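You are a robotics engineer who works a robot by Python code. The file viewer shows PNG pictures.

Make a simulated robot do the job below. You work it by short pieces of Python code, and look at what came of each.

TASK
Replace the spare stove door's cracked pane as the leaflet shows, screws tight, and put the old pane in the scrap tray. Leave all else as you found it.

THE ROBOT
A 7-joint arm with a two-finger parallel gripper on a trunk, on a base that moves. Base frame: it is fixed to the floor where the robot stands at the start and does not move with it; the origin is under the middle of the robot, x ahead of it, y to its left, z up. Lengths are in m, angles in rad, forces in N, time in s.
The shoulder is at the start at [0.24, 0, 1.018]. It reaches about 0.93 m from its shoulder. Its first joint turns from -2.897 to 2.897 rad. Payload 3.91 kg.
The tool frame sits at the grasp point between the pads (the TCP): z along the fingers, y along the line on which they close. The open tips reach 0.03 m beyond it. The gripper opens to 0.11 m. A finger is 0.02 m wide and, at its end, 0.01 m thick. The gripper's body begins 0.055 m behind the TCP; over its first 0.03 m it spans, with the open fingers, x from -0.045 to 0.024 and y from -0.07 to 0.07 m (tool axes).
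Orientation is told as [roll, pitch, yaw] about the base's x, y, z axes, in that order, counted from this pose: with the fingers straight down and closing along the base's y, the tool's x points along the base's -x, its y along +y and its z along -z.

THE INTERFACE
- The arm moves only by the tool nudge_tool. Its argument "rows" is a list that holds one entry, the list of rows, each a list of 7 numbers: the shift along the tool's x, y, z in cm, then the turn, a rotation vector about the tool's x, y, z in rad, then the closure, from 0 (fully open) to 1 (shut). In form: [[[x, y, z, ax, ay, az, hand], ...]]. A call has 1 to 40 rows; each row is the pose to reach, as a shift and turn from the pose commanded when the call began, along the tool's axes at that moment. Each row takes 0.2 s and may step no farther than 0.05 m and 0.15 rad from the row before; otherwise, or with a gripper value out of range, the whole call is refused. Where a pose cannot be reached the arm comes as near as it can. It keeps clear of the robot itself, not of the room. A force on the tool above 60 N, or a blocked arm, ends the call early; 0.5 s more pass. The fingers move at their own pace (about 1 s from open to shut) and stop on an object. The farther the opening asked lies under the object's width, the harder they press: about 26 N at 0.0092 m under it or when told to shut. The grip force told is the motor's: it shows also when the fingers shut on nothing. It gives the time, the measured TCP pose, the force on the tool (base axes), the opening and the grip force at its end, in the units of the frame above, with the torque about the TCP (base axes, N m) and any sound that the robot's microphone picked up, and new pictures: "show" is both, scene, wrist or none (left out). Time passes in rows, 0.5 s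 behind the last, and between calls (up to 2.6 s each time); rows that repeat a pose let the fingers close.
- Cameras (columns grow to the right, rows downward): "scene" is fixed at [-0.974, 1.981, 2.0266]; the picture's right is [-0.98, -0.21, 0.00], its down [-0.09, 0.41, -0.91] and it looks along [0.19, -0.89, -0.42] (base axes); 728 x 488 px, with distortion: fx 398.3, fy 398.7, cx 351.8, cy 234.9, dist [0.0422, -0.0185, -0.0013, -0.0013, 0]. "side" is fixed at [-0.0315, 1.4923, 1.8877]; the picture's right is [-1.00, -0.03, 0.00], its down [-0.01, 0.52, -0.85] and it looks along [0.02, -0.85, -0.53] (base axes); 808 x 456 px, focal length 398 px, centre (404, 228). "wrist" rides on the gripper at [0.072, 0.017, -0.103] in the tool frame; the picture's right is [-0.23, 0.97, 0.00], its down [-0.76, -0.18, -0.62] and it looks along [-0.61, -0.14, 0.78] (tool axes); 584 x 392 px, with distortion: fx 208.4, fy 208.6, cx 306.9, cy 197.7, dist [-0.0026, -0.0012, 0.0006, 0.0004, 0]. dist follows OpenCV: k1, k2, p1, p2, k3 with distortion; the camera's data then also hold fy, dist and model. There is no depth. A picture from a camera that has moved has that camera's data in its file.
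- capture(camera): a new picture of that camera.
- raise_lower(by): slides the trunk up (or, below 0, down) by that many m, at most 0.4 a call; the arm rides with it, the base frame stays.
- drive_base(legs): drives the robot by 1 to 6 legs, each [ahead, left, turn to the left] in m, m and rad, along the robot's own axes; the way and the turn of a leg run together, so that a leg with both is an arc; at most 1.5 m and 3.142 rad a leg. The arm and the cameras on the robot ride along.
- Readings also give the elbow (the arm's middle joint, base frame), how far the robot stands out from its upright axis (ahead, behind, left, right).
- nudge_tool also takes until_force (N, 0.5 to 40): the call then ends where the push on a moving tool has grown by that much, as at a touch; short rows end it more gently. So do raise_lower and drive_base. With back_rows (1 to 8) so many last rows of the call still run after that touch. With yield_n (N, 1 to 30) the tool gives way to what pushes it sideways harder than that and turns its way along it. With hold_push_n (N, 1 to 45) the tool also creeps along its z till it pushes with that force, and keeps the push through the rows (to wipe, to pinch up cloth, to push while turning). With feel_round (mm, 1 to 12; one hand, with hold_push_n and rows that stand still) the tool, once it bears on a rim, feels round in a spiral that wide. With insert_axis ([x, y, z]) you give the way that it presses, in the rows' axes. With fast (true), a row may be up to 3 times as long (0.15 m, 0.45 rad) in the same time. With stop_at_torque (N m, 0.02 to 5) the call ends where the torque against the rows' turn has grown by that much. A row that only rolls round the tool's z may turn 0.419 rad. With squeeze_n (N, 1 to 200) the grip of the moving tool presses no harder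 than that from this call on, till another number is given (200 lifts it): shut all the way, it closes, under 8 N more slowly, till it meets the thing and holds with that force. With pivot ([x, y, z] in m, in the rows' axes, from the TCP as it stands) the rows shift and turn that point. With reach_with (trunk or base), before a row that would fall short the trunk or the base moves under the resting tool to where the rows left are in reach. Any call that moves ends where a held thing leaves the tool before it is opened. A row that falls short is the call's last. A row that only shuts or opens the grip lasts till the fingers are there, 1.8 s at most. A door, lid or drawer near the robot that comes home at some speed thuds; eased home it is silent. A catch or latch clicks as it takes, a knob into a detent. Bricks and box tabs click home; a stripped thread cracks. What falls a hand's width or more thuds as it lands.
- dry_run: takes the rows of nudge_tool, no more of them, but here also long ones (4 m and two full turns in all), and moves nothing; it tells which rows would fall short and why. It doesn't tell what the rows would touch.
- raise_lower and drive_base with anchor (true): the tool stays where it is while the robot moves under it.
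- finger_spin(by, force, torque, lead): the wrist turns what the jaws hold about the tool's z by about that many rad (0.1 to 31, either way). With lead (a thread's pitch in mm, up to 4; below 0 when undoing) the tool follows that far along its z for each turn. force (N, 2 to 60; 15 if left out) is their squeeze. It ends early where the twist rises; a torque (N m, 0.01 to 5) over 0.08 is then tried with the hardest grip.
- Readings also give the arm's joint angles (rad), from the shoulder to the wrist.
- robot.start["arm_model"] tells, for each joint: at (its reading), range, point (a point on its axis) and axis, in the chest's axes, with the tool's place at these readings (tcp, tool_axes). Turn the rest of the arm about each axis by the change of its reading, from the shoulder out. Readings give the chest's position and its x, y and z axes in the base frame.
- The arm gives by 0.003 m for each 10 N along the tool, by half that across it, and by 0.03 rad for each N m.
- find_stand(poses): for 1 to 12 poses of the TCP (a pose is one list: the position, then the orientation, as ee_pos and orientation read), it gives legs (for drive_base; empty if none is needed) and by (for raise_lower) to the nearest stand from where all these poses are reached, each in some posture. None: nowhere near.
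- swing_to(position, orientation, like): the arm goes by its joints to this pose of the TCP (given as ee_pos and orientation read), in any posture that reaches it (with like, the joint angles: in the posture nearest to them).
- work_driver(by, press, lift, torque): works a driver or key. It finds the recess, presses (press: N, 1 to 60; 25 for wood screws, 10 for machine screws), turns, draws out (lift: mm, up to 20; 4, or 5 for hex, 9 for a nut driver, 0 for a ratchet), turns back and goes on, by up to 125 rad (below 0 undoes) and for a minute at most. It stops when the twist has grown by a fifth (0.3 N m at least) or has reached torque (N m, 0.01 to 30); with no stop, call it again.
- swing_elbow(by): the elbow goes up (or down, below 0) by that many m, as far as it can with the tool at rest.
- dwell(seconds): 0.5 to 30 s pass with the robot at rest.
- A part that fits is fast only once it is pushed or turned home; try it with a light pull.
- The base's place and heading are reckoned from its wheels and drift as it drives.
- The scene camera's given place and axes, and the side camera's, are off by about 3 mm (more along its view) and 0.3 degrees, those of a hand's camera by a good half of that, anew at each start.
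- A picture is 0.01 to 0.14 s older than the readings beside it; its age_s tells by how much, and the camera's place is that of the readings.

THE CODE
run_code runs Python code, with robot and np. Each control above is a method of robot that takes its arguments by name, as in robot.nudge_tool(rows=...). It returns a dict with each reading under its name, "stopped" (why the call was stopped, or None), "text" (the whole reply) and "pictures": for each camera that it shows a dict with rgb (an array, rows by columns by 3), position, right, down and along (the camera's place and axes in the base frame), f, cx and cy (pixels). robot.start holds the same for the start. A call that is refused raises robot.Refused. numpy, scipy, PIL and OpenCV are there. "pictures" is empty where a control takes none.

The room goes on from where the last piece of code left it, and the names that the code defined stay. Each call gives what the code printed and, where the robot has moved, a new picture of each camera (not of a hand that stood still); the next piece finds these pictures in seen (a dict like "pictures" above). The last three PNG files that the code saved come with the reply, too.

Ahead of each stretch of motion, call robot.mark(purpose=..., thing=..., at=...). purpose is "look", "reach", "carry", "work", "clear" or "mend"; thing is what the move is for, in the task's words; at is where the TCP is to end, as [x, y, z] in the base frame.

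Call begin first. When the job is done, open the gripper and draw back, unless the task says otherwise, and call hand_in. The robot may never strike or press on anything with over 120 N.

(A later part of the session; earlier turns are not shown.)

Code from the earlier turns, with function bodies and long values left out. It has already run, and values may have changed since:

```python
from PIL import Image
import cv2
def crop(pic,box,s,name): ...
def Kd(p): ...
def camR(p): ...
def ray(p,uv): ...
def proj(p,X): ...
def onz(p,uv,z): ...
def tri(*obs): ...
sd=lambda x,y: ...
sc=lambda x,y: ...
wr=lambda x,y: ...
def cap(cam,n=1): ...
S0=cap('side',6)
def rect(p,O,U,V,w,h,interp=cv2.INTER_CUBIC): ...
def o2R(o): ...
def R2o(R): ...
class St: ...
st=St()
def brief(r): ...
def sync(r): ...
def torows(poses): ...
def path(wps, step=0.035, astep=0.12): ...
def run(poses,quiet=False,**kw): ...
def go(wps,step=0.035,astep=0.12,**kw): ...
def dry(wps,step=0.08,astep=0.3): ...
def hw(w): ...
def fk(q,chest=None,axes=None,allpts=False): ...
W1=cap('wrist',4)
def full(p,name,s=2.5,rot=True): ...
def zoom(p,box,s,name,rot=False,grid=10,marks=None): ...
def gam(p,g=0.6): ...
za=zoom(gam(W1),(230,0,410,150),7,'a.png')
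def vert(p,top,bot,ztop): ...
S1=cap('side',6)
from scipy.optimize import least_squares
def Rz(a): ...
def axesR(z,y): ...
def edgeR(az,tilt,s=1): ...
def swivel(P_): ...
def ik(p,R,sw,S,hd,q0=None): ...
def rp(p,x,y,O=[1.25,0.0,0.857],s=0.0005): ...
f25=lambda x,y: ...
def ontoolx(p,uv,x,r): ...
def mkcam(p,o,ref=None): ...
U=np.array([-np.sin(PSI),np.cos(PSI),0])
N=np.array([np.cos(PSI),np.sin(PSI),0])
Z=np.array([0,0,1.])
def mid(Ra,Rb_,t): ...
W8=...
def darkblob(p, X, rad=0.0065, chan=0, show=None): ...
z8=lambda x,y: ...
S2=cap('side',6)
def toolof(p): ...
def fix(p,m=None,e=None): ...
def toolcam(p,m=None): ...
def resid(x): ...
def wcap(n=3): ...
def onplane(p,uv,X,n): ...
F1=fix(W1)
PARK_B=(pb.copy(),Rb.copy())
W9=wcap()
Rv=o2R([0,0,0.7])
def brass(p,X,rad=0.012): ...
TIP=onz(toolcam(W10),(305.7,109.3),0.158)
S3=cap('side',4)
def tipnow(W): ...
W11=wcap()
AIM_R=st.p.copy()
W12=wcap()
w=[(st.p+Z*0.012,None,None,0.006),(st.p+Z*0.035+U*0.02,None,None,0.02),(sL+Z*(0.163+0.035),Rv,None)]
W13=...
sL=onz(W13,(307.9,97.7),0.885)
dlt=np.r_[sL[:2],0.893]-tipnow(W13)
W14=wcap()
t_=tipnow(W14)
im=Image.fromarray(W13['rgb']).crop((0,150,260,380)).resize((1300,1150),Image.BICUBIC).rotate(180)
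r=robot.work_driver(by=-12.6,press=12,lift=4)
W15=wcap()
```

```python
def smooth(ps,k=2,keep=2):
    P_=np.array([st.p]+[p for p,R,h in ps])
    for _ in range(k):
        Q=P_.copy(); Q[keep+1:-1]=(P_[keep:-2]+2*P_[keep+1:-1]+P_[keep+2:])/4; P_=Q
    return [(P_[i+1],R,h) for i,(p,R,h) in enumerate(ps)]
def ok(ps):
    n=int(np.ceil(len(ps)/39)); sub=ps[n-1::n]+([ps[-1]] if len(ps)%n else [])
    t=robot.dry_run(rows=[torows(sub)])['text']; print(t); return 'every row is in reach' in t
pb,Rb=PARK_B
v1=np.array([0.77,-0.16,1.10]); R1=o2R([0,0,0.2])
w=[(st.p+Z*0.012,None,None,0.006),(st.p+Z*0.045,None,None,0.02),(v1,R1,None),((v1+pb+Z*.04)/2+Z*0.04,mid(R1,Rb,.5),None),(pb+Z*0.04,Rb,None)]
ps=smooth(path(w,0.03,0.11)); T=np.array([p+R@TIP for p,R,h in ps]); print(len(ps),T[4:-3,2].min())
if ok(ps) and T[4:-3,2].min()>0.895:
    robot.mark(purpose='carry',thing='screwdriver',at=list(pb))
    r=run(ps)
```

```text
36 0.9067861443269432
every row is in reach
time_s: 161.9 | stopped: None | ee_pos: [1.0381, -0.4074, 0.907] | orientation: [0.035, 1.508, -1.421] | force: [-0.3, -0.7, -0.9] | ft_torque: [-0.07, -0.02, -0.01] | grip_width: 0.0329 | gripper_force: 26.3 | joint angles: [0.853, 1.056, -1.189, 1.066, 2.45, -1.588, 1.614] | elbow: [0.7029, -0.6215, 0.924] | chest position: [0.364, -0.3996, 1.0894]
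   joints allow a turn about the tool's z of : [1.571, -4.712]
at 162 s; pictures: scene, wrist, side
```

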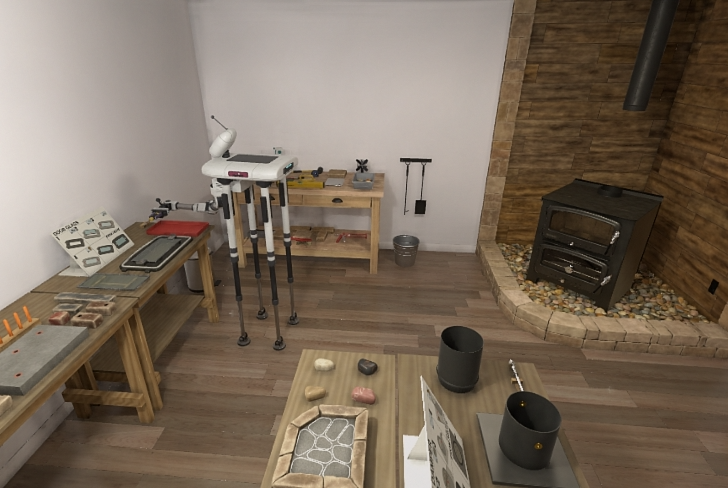

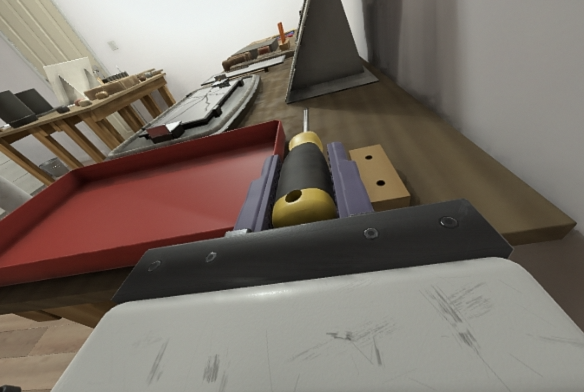

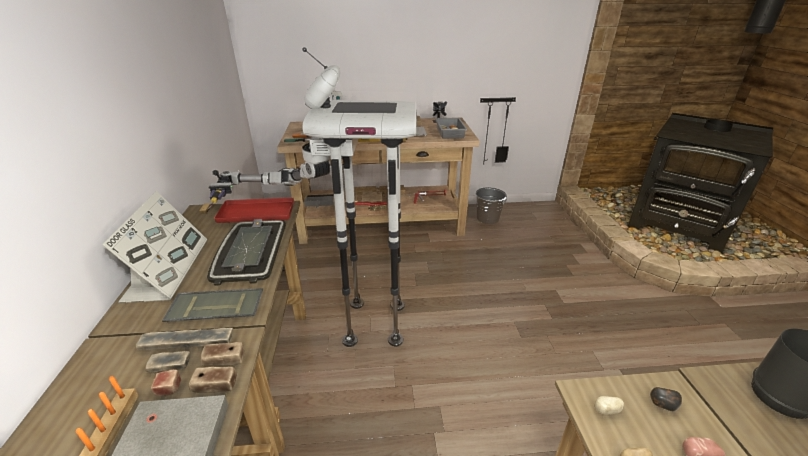

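```python
s1=brass(F1,[0.735,-0.164,0.885])[0]
print('tab foot inner',(onz(F1,za(280,128),0.883)-s1)@U,(onz(F1,za(374,520),0.883)-s1)@U,'outer',(onz(F1,za(248,128),0.883)-s1)@U,'nose',(onz(F1,za(812,15),0.883)-s1)@U)
print('half widths',(onz(F1,za(812,15),0.883)-s1)@N,(onz(F1,za(800,438),0.883)-s1)@N)
zoom(W1,(530,195,575,230),20,'a.png')
W16=wcap(); zoom(gam(W16,.7),(95,50,290,170),7,'b.png')
```

```text
tab foot inner -0.014839488625081646 -0.014699728905961707 outer -0.01760420613944226 nose 0.0322717450041522
half widths -0.018465450803731957 0.018601144838861702
at 162 s; pictures: a.png, b.png
```

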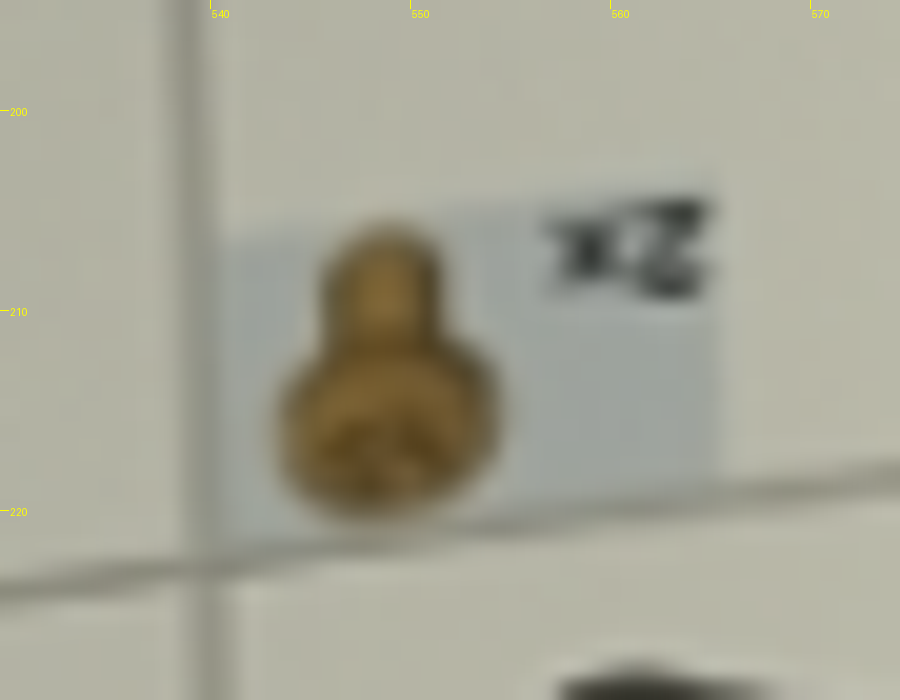

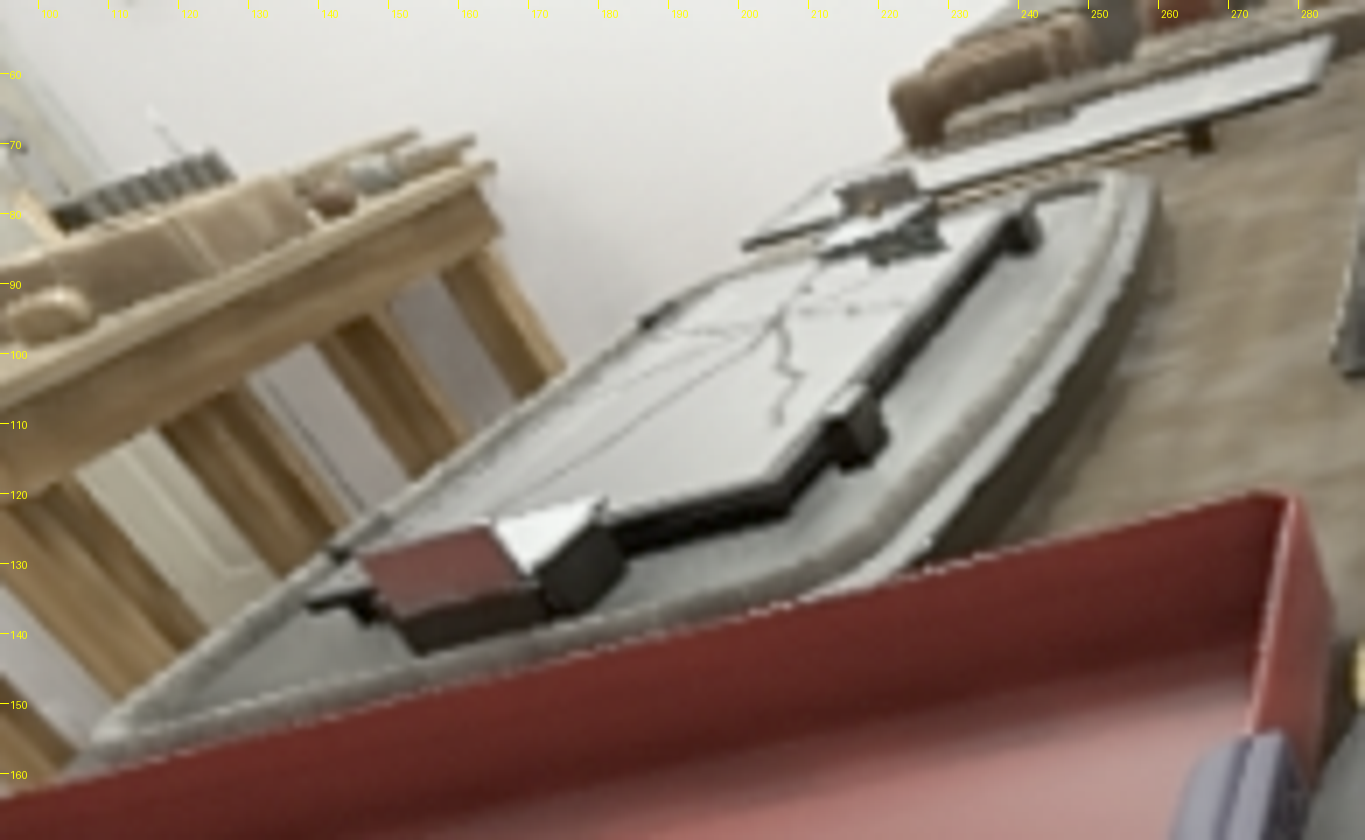

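```python
top=AIM_R+Z*0.03
w=[((top+st.p)/2+Z*0.04,mid(st.R,Rv,.5),None),(top,Rv,None),(AIM_R+Z*0.002,None,None,0.01)]
ps=smooth(path(w,0.03,0.11),1); T=np.array([p+R@TIP for p,R,h in ps]); print(len(ps),T[2:-3,2].min(),T[-8:])
def aim(zs,name='a.png',fixit=True):
    W=wcap(); t_=tipnow(W); X=np.r_[t_[:2],zs]
    # fit a ring of the head's size to the brass pixels (the shaft hides a part)
    n=120;rad=0.015; im=rect(W,X+[rad,rad,0],[0,-2*rad,0],[-2*rad,0,0],n,n,cv2.INTER_LINEAR).astype(float)
    s=(im[...,0]-im[...,2])/(im[...,0]+20); m=(s>0.5*np.percentile(s,97)).astype(np.uint8)
    c=max(cv2.findContours(m,cv2.RETR_EXTERNAL,cv2.CHAIN_APPROX_NONE)[0],key=cv2.contourArea); h=cv2.convexHull(c)[:,0].astype(float)
    f=least_squares(lambda x:np.hypot(*(h-x[:2]).T)-x[2],[*h.mean(0),22],loss='soft_l1').x
    S=X+[rad-(f[1]+.5)*2*rad/n,rad-(f[0]+.5)*2*rad/n,0]
    print('head',S,'dia',f[2]*4*rad/n,'off',S-X,'tip',t_)
    zoom(gam(W,.7),(275,75,335,135),12,name,marks=proj(W,[X,S])); return S-X
if ok(ps) and T[2:-3,2].min()>0.9:
    robot.mark(purpose='mend',thing='right screw',at=list(ps[-1][0]))
    r=run(ps); off=aim(0.887)
```

```text
27 0.907959284299102 [[ 0.7474 -0.1829  0.9141]
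 [ 0.744  -0.1796  0.9153]
 [ 0.7413 -0.1758  0.9173]
 [ 0.7391 -0.1712  0.9201]
 [ 0.7406 -0.1685  0.9205]
 [ 0.7374 -0.1659  0.9145]
 [ 0.7374 -0.1659  0.9052]
 [ 0.7374 -0.1659  0.8959]]
every row is in reach
time_s: 167.8 | stopped: None | ee_pos: [0.7337, -0.1665, 1.0611] | orientation: [-0.002, 0.002, 0.695] | force: [0.2, 1.0, -0.9] | ft_torque: [-0.02, -0.01, 0.0] | grip_width: 0.0329 | gripper_force: 26.5 | joint angles: [0.44, 1.827, -1.187, 2.173, 2.004, -1.728, 1.126] | elbow: [0.7901, -0.5181, 1.1941] | chest position: [0.3641, -0.3993, 1.0925]
   joints allow a turn about the tool's z of : [1.92, -4.189]
head [ 0.7352 -0.1646  0.887 ] dia 0.01169884222236514 off [0.0011 0.0002 0.    ] tip [ 0.7341 -0.1648  0.897 ]
at 168 s; pictures: scene, wrist, side, a.png
```

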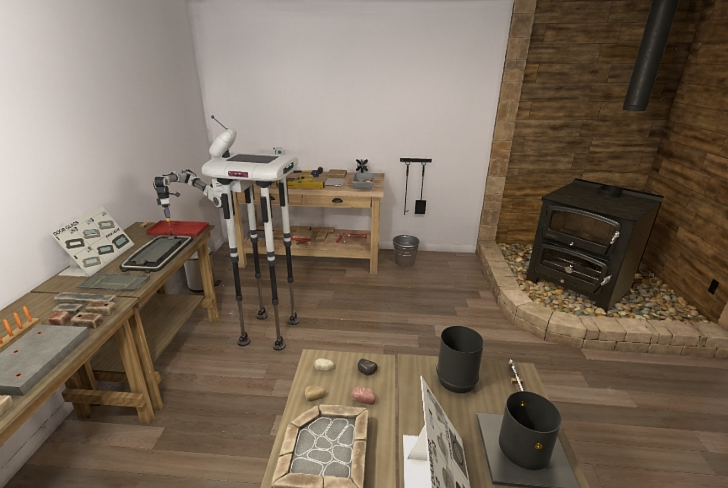

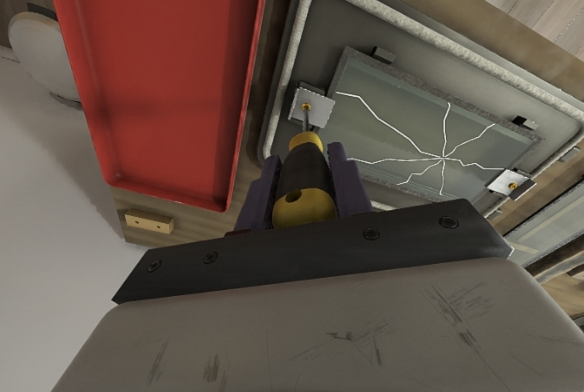

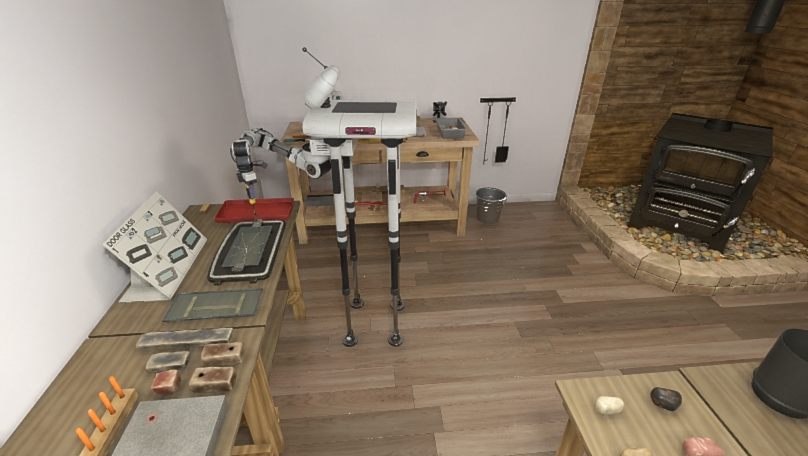

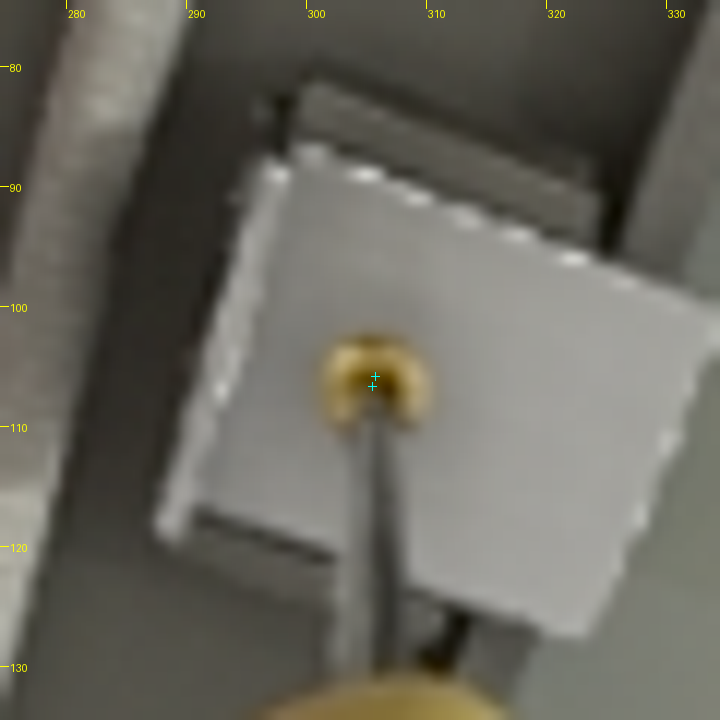

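```python
robot.mark(purpose='work',thing='right screw',at=list(st.p-Z*0.006))
r=robot.work_driver(by=-38,press=8,lift=4); sync(r); brief(r)
off=aim(0.889)
```

```text
time_s: 225.5 | stopped: None | ee_pos: [0.7349, -0.1653, 1.0559] | orientation: [0.005, 0.002, -2.025] | force: [-0.3, -0.2, -0.3] | ft_torque: [-0.01, -0.01, -0.01] | grip_width: 0.0329 | gripper_force: 25.8 | joint angles: [0.293, 1.529, -1.038, 2.171, 1.852, -2.03, -2.325] | elbow: [0.8196, -0.4734, 1.0975] | chest position: [0.3639, -0.3995, 1.0926]
   turned : -6.685
head [ 0.7361 -0.1642  0.889 ] dia 0.01236476531262299 off [-0.      0.0003  0.    ] tip [ 0.7361 -0.1646  0.8917]
at 226 s; pictures: scene, wrist, side, a.png
```

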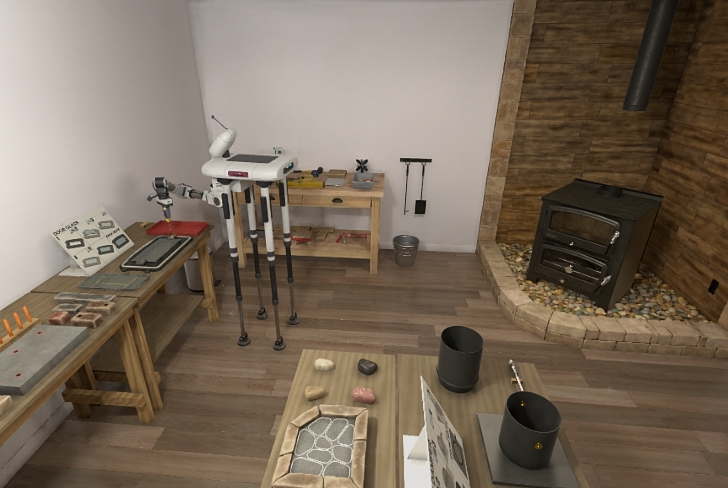

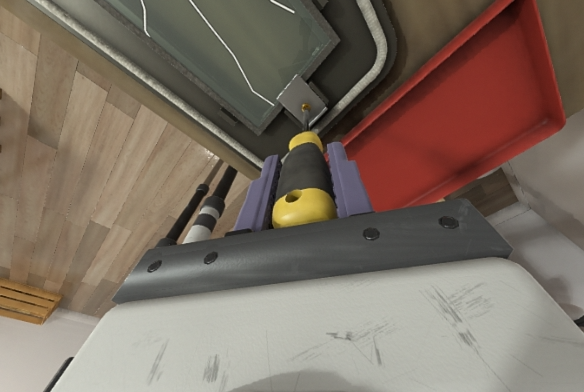

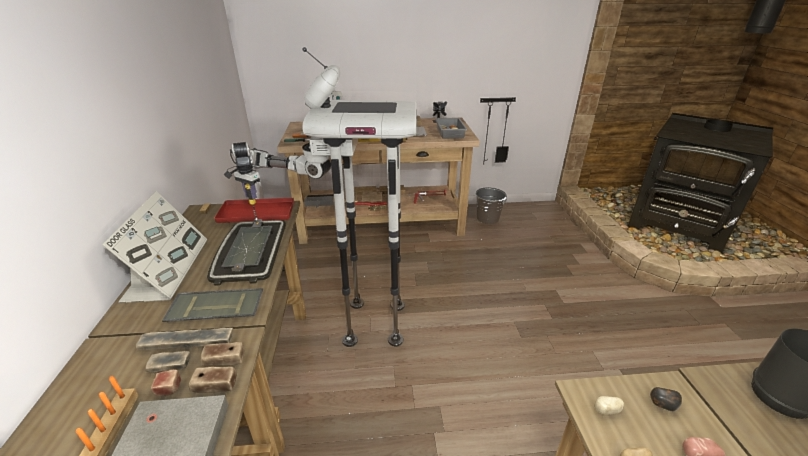

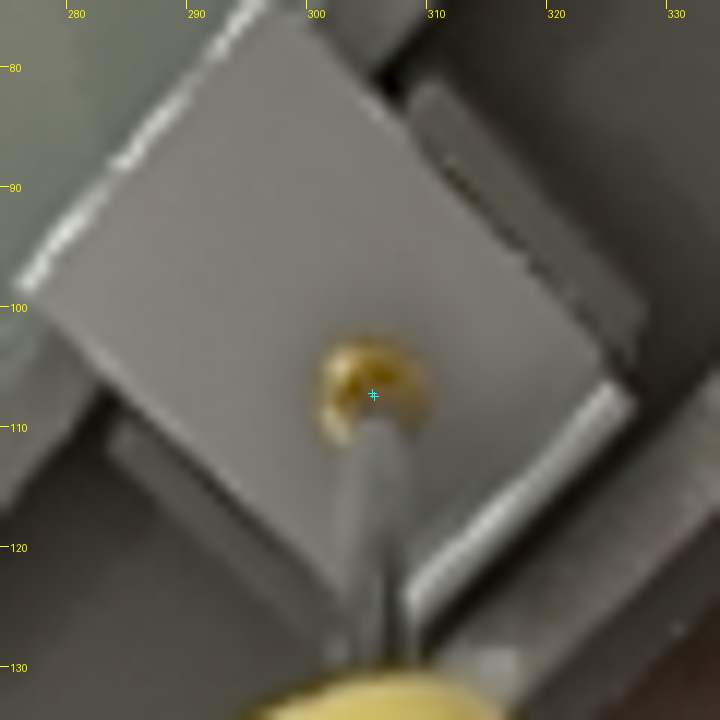

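```python
print(st.last['text'])
W17=wcap(6)
ims=[]
for W in (W11,W12,W17):
    zoom(gam(W,.7),(270,80,345,235),6,'t.png'); ims.append(np.array(Image.open('t.png')))
import os; os.remove('t.png')
Image.fromarray(np.hstack(ims)).save('a.png')
S4=cap('side',8); zoom(gam(S4,.8),(235,175,280,235),16,'b.png',marks=proj(S4,[W17['t']]))
```

```text
time_s: 225.5
ee_pos: [0.7349, -0.1653, 1.0559]
orientation: [0.005, 0.002, -2.025]
force: [-0.3, -0.2, -0.3]
ft_torque: [-0.01, -0.01, -0.01]
grip_width: 0.0329
gripper_force: 25.8
joint angles: [0.293, 1.529, -1.038, 2.171, 1.852, -2.03, -2.325]
elbow: [0.8196, -0.4734, 1.0975]
trunk travel left (down, up): [-0.606, 0.077]
robot x, y, heading: [0.2229, -0.4024, 0.006]
stands out: [0.658, 0.34, 0.34, 0.34]
chest position: [0.3639, -0.3995, 1.0926]
chest axes: [[1.0, 0.0028, 0.0], [-0.0028, 1.0, 0.0], [0.0, 0.0, 1.0]]
turned: -6.685
at 226 s; pictures: a.png, b.png
```

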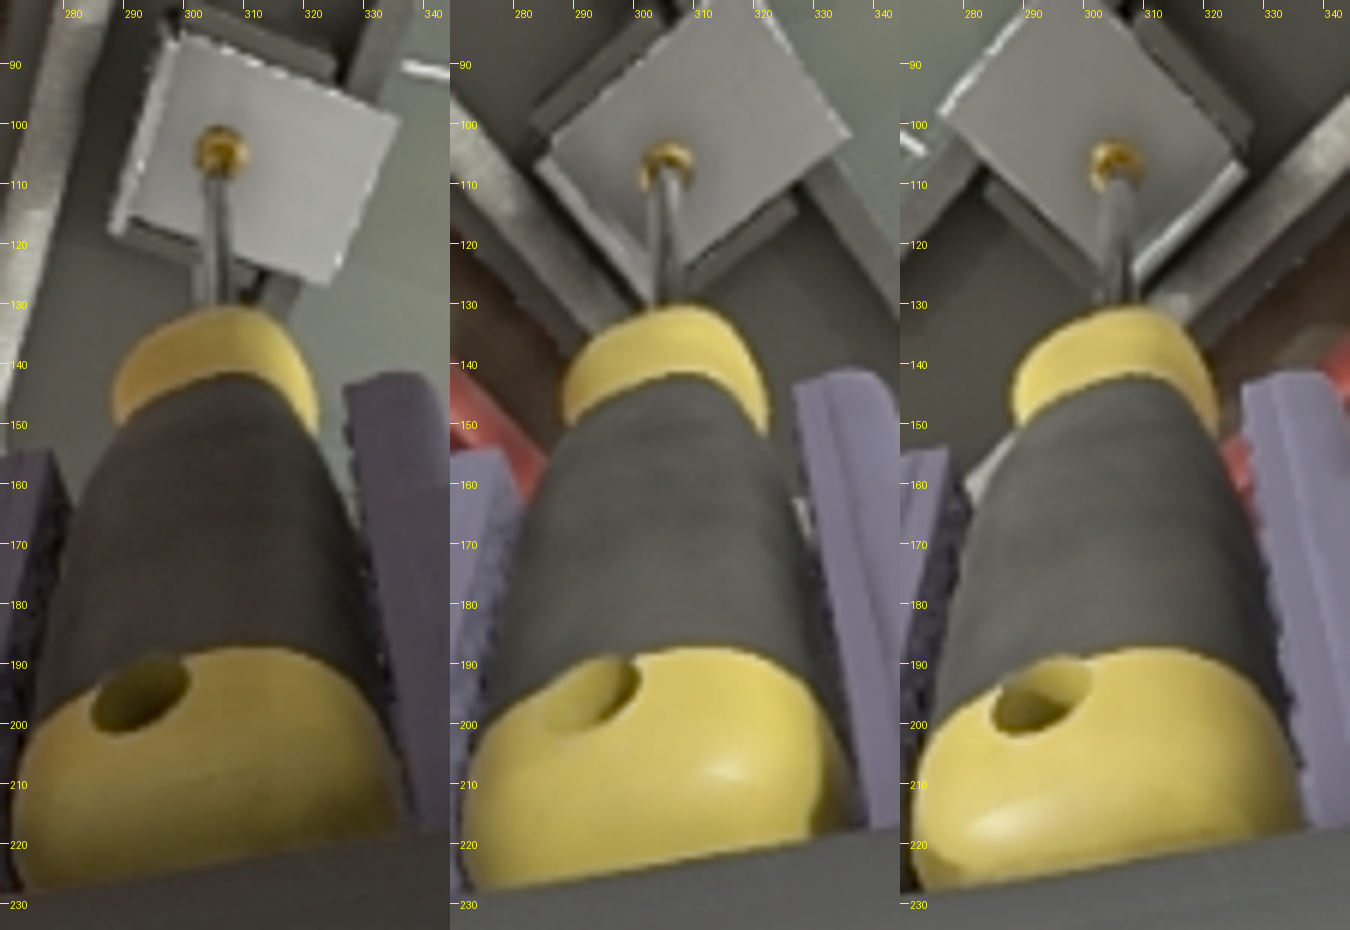

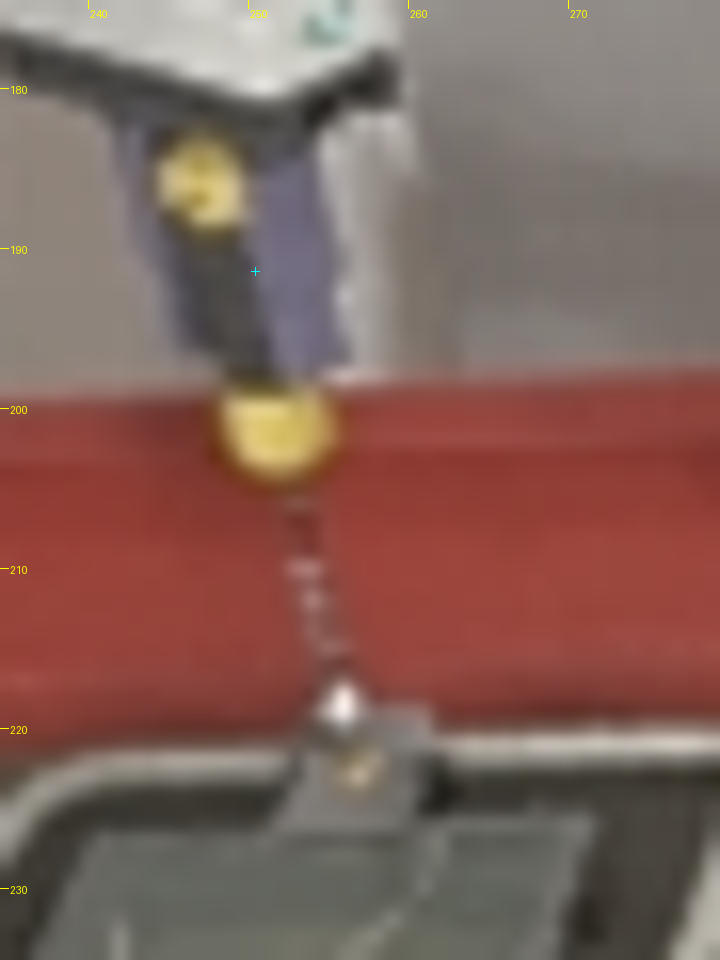

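```python
def rollrows(a,z=0.,stp=0.4,xy=(0,0)):
    n=int(np.ceil(abs(a)/stp)); return [[xy[0],xy[1],z,0,0,a*(i+1)/n,1.0] for i in range(n)]
def nud(rows,**kw):
    r=robot.nudge_tool(rows=[rows],pivot=[float(x) for x in TIP],**kw); sync(r); brief(r); return r
try:
    r=nud([[0,0,-0.2,0,0,0,1.]]+rollrows(4.712,-0.2)); RSTEP=0.4
except robot.Refused as e:
    print(e); RSTEP=0.148
    r=nud([[0,0,-0.2,0,0,0,1.]]+rollrows(4.712,-0.2,RSTEP))
off=aim(0.888)
```

```text
time_s: 228.7 | stopped: None | ee_pos: [0.7352, -0.167, 1.0577] | orientation: [0.004, -0.002, -0.454] | force: [-0.1, 0.0, -1.4] | ft_torque: [0.02, -0.01, 0.01] | grip_width: 0.0329 | gripper_force: 26.0 | joint angles: [0.48, 1.922, -1.232, 2.176, 2.047, -1.63, 2.229] | elbow: [0.7779, -0.5257, 1.2263] | chest position: [0.364, -0.3994, 1.092]
   joints allow a turn about the tool's z of : [0.873, -5.411]
head [ 0.7375 -0.1648  0.888 ] dia 0.011996764782238704 off [0.0008 0.0011 0.    ] tip [ 0.7368 -0.1659  0.8965]
at 229 s; pictures: scene, wrist, side, a.png
```

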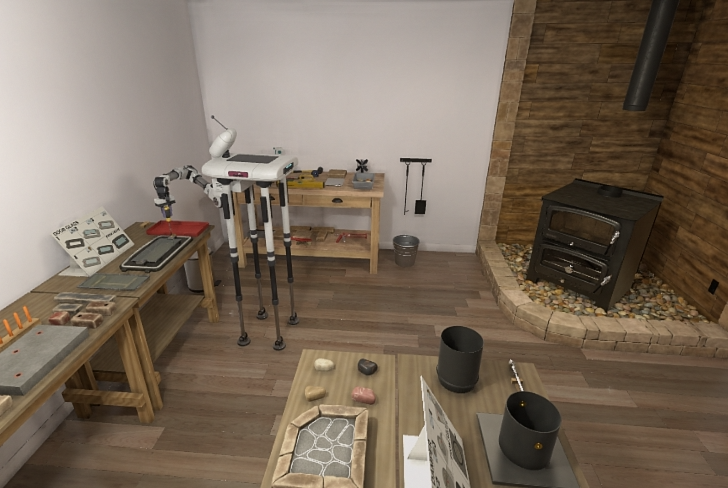

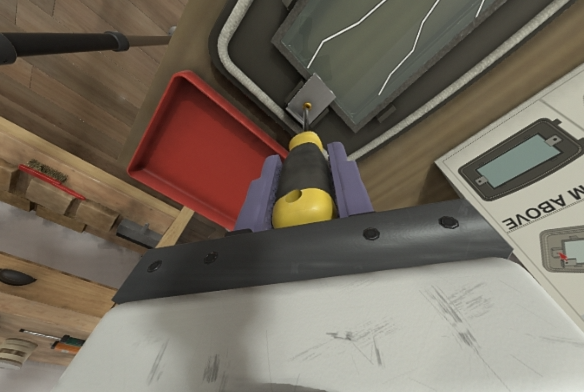

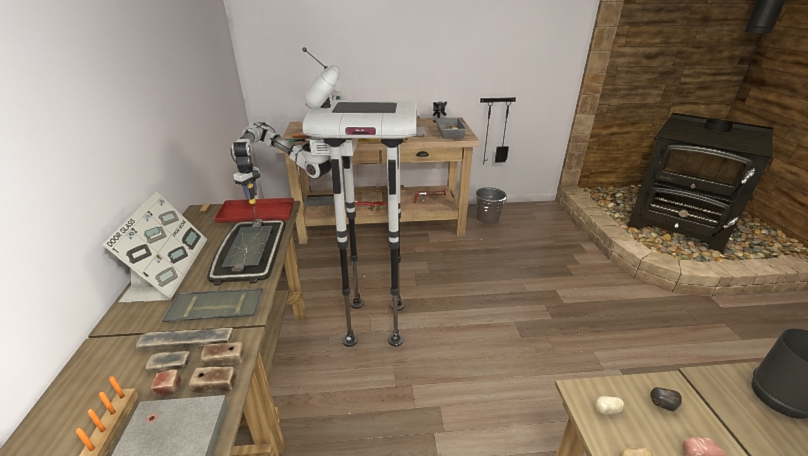

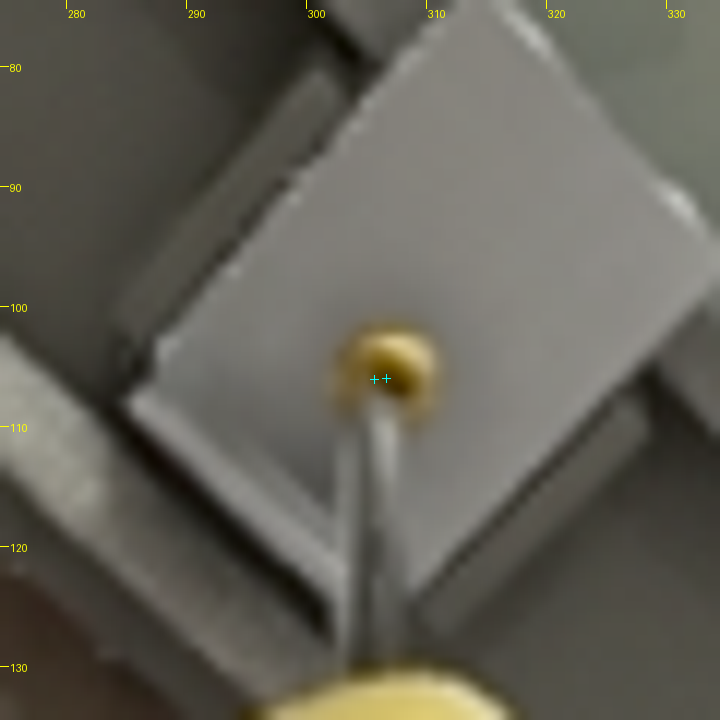

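```python
d=st.R.T@(off*0.8)*100
r=nud([[d[0],d[1],0.3,0,0,0,1.],[d[0],d[1],0.6,0,0,0,1.]]+[[d[0],d[1],0.6,0,0,0,1.]]*4,hold_push_n=8)
o_=aim(0.888,'a.png')
r=nud(rollrows(-4.712,0,0.3)+[[0,0,0,0,0,-4.712,1.]]*2,hold_push_n=8)
o_=aim(0.888,'b.png')
```

```text
time_s: 230.0 | stopped: None | ee_pos: [0.735, -0.1666, 1.0523] | orientation: [0.005, -0.005, -0.456] | force: [0.3, -0.2, 5.0] | ft_torque: [-0.06, -0.08, 0.02] | grip_width: 0.0329 | gripper_force: 26.2 | joint angles: [0.476, 1.916, -1.246, 2.185, 2.03, -1.621, 2.236] | elbow: [0.7782, -0.5206, 1.2216] | chest position: [0.3637, -0.3996, 1.092]
   mean force : [0.65, -0.45, 9.7]
   joints allow a turn about the tool's z of : [0.873, -5.236]
head [ 0.737  -0.1634  0.888 ] dia 0.012528022817988472 off [-0.0002  0.0003  0.    ] tip [ 0.7372 -0.1638  0.8888]
time_s: 233.8 | stopped: None | ee_pos: [0.737, -0.1649, 1.0527] | orientation: [-0.002, 0.004, -2.028] | force: [-0.3, -0.5, 7.4] | ft_torque: [-0.06, 0.08, -0.01] | grip_width: 0.0329 | gripper_force: 25.7 | joint angles: [0.295, 1.511, -1.04, 2.176, 1.84, -2.033, -2.323] | elbow: [0.8162, -0.4769, 1.0893] | chest position: [0.3643, -0.3999, 1.0911]
   mean force : [-0.35, -0.33, 7.5]
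   joints allow a turn about the tool's z of : [5.585, -0.524]
head [ 0.7363 -0.1644  0.888 ] dia 0.012294513768967202 off [0.0004 0.0004 0.    ] tip [ 0.736  -0.1648  0.8887]
at 234 s; pictures: scene, wrist, side, a.png, b.png
```

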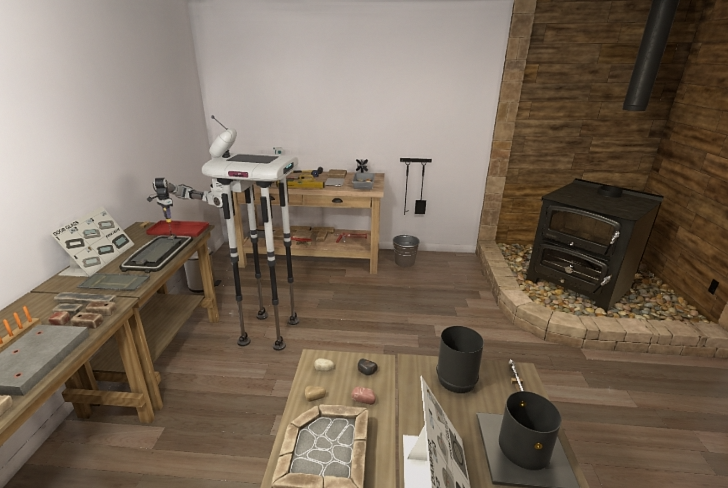

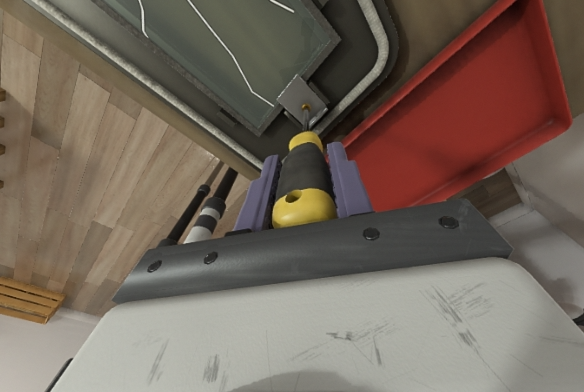

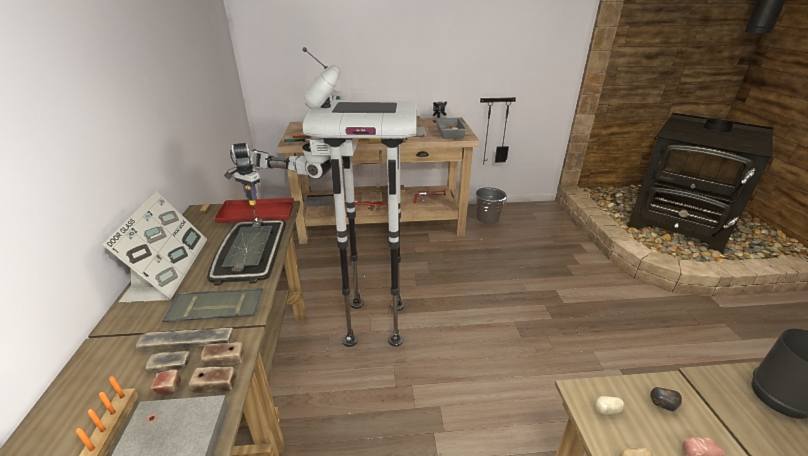

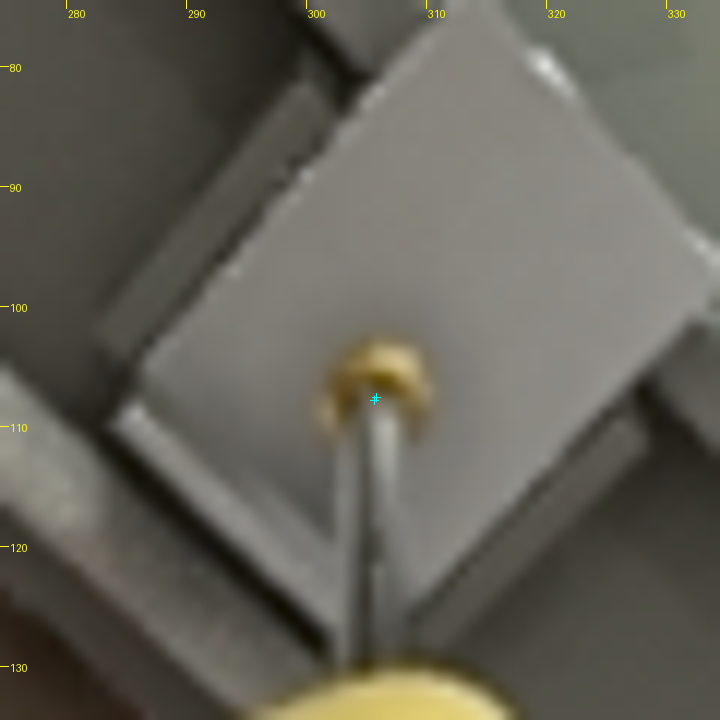

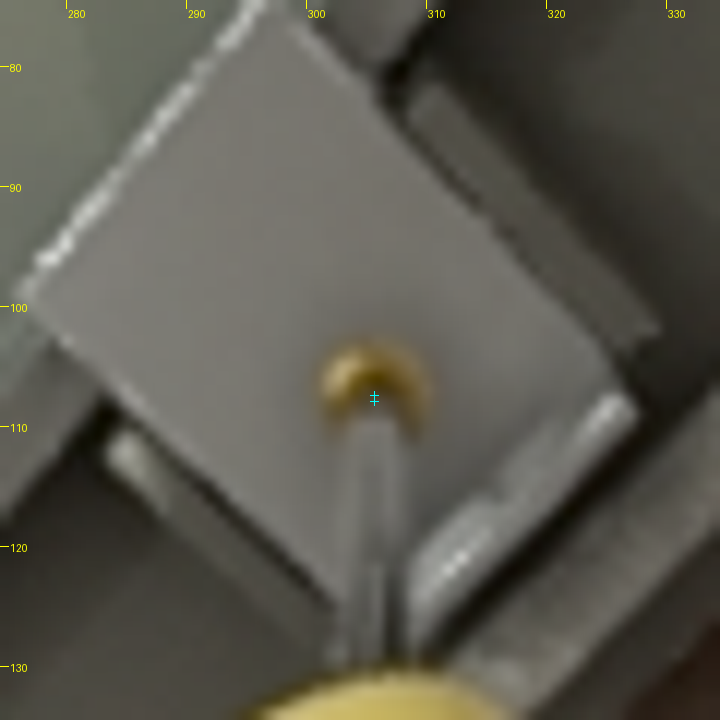

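```python
def qn(rows,**kw):
    r=robot.nudge_tool(rows=[rows],pivot=[float(x) for x in TIP],**kw); sync(r)
    if r['stopped'] or 'sound' in r['text']: print(r['text'])
    return r
def zread():
    W=wcap(1); return np.array([st.last['ee_pos'][2],W['t'][2],fk(st.last['joint angles'])[0][2]+0.0015])
def stroke(a,push=8,rewind=True,**kw):
    if rewind:
        r=qn([[0,0,-0.45,0,0,0,1.],[0,0,-0.9,0,0,0,1.]]+rollrows(-a,-0.9)+[[0,0,-0.55,0,0,-a,1.],[0,0,-0.2,0,0,-a,1.]])
        if r['stopped']: return r
    r=qn([[0,0,0,0,0,0,1.]]*2+rollrows(a,0,0.3)+[[0,0,0,0,0,a,1.]]*2,hold_push_n=push,**kw)
    z=zread(); print('z',z,round(z.mean(),4),'F',r['force'],'T',r['ft_torque'],'tip',tipnow(wcap(1))[:2],'q7',r['joint angles'][6]); return r
print(zread())
for i in range(5):
    r=stroke(-4.712)
    if r['stopped']: break
o_=aim(0.891)
```

```text
[1.0527 1.0517 1.0544]
z [1.0524 1.0521 1.0544] 1.053 F [-0.9, -0.4, 6.7] T [-0.04, 0.15, 0.01] tip [ 0.7372 -0.1648] q7 -2.32
z [1.0528 1.0521 1.055 ] 1.0533 F [-0.6, -0.8, 7.9] T [-0.04, 0.12, 0.0] tip [ 0.7372 -0.1649] q7 -2.32
z [1.0523 1.0529 1.0537] 1.053 F [-0.8, -0.7, 7.2] T [-0.06, 0.12, -0.01] tip [ 0.7372 -0.1659] q7 -2.321
z [1.0526 1.0516 1.0535] 1.0526 F [-0.1, 0.2, 7.7] T [0.01, 0.03, 0.02] tip [ 0.7367 -0.1653] q7 -2.314
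z [1.0519 1.0519 1.054 ] 1.0526 F [-0.5, 0.1, 7.2] T [0.06, -0.02, 0.01] tip [ 0.7364 -0.1651] q7 -2.32
head [ 0.7366 -0.1647  0.891 ] dia 0.01260266111891545 off [0.0002 0.0004 0.    ] tip [ 0.7364 -0.1651  0.8888]
at 272 s; pictures: scene, wrist, side, a.png
```

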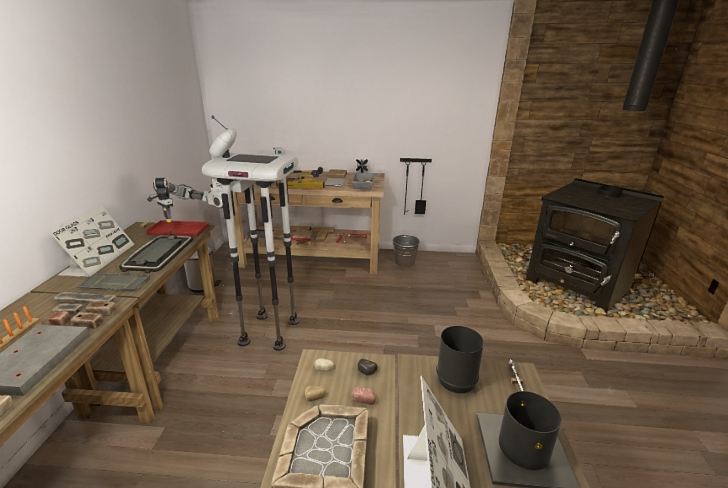

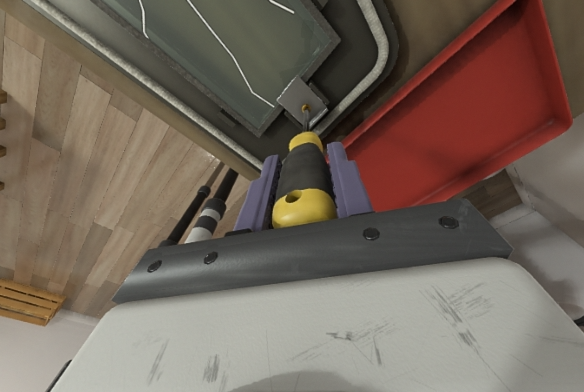

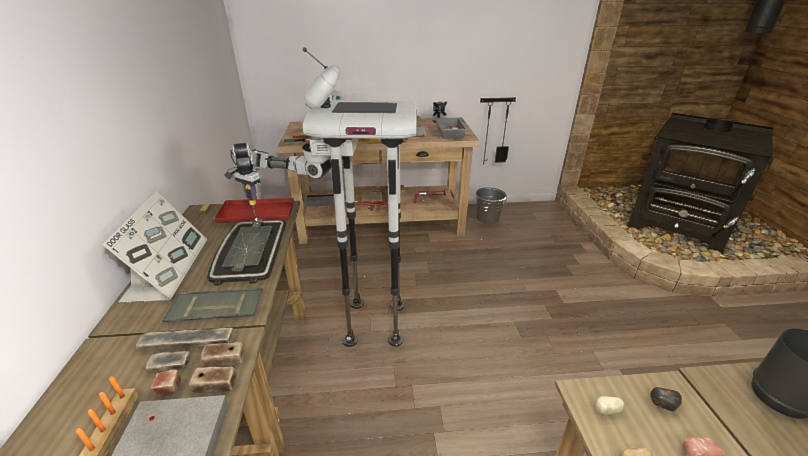

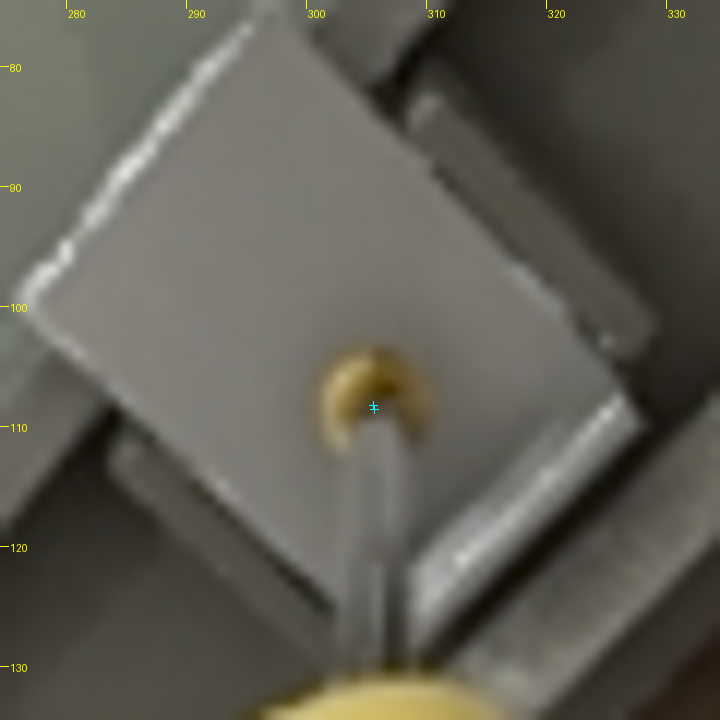

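```python
S5=cap('side',10)
def cen(p,uv,r=3):
    u,v=int(round(uv[0])),int(round(uv[1])); im=p['rgb'][v-r:v+r+1,u-r:u+r+1].astype(float)
    s=(im[...,0]+im[...,1])/2-im[...,2]; s=np.clip(s-np.percentile(s,50),0,None); yy,xx=np.mgrid[-r:r+1,-r:r+1]
    return np.array([u+(s*xx).sum()/s.sum(),v+(s*yy).sum()/s.sum()])
for S in(S0,S1,S2,S3,S4,S5): print(cen(S,(257,222.6),2),cen(S,(237.4,266.5),2))
def zarr(*a,**k):
    zoom(*a,'/tmp/t.png',**k); return np.array(Image.open('/tmp/t.png'))
Image.fromarray(np.vstack([np.hstack([zarr(S,b,18) for S in(S0,S4,S5)]) for b in((245,212,269,232),(226,257,250,277))])).save('a.png')
ims=[]
for W in(fix(W8),W9,W16):
    c=proj(W,sL)[0].astype(int); ims.append(zarr(W,(c[0]-12,c[1]-10,c[0]+12,c[1]+10),18,marks=proj(W,[np.r_[sL[:2],0.883],np.r_[sL[:2],0.893]])))
Image.fromarray(np.hstack(ims)).save('b.png')
```

```text
[256.9653 222.9827] [237.1604 267.3774]
[256.9565 222.9891] [237.2137 267.3846]
[256.9594 222.9594] [237.2569 267.422 ]
[256.9783 222.9783] [237.1809 267.4149]
[256.8579 222.6284] [237.2766 266.6454]
[256.7828 222.8648] [237.2426 266.6985]
at 272 s; pictures: a.png, t.png, b.png
```

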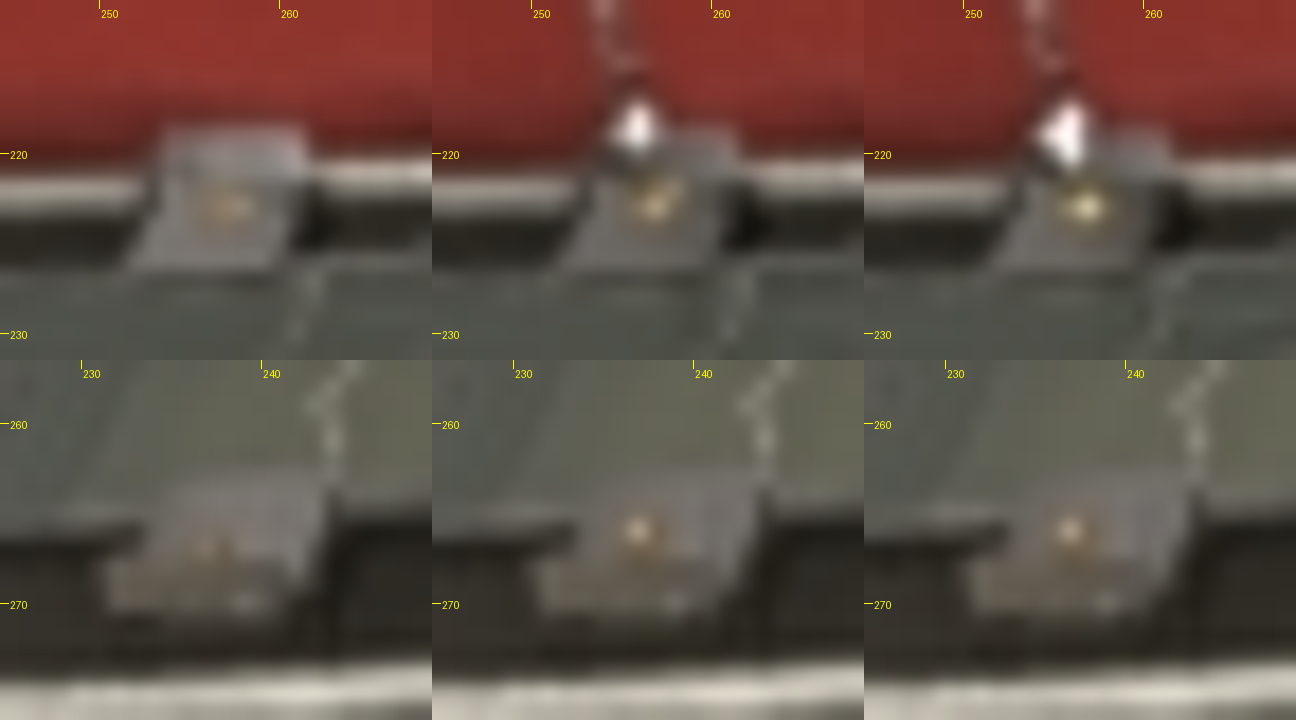

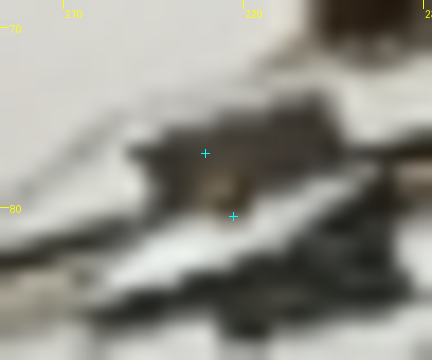

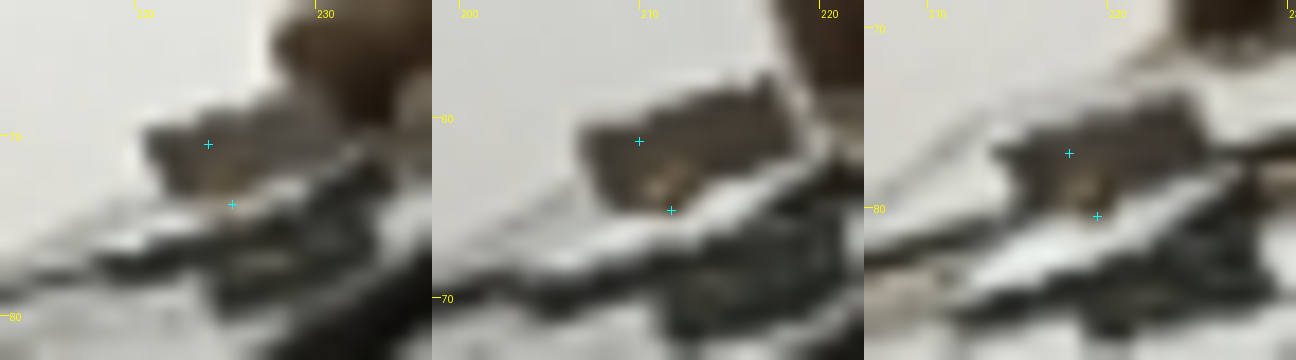

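```python
sL=np.array([0.6925,0.1918,0.885]); sR=np.array([0.7366,-0.1648,0.885])
TIP=TIP+[-0.0008,0,0]
yaw0=R2o(st.R)[2]+2*np.pi; yaw1=-0.55
Rs=o2R([0,0,yaw1]); tgt=np.r_[sL[:2],0.897]-Rs@TIP
robot.mark(purpose='reach',thing='left screw',at=list(tgt))
r=qn([[0,0,-0.5,0,0,0,1.],[0,0,-1.2,0,0,0,1.],[0,0,-3.0,0,0,0,1.]]); st.h=1.0
p0=st.p.copy(); p1=tgt+Z*0.018
ps=[(p0+(p1-p0)*t,o2R([0,0,yaw0+(yaw1-yaw0)*t]),1.0) for t in np.linspace(0,1,35)[1:]]+[(tgt+Z*.008,Rs,1.),(tgt,Rs,1.)]
if ok(ps):
    r=run(ps); off=aim(0.887)
    W18=wcap(8); ims=[]
    for W,s_ in((W11,sL),(W18,sR)):
        c=proj(W,s_)[0].astype(int); ims.append(zarr(gam(W,.8),(c[0]-30,c[1]-25,c[0]+30,c[1]+25),11))
    Image.fromarray(np.hstack(ims)).save('b.png')
    Image.fromarray(np.hstack([rect(gam(W,.8),np.r_[s_[:2],0.883]+N*0.035+U*sg*0.04,-U*sg*0.08,-N*0.07,640,560) for W,s_,sg in((W11,sL,-1),(W18,sR,1))])).save('c.png')
```

```text
would fall short: row 23, 24, 25, 26, 27, 28, 29, 30, 31, 32, 33, 34, 35, 36 (row 23: joint 6, 7 at its end (1 is at the shoulder); short by 0.004 m and 2.339 rad; another posture of the arm reaches the last pose; with reach_with the robot looks for a place from which the rows are in reach)
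at 273 s; pictures: scene, wrist, side
```

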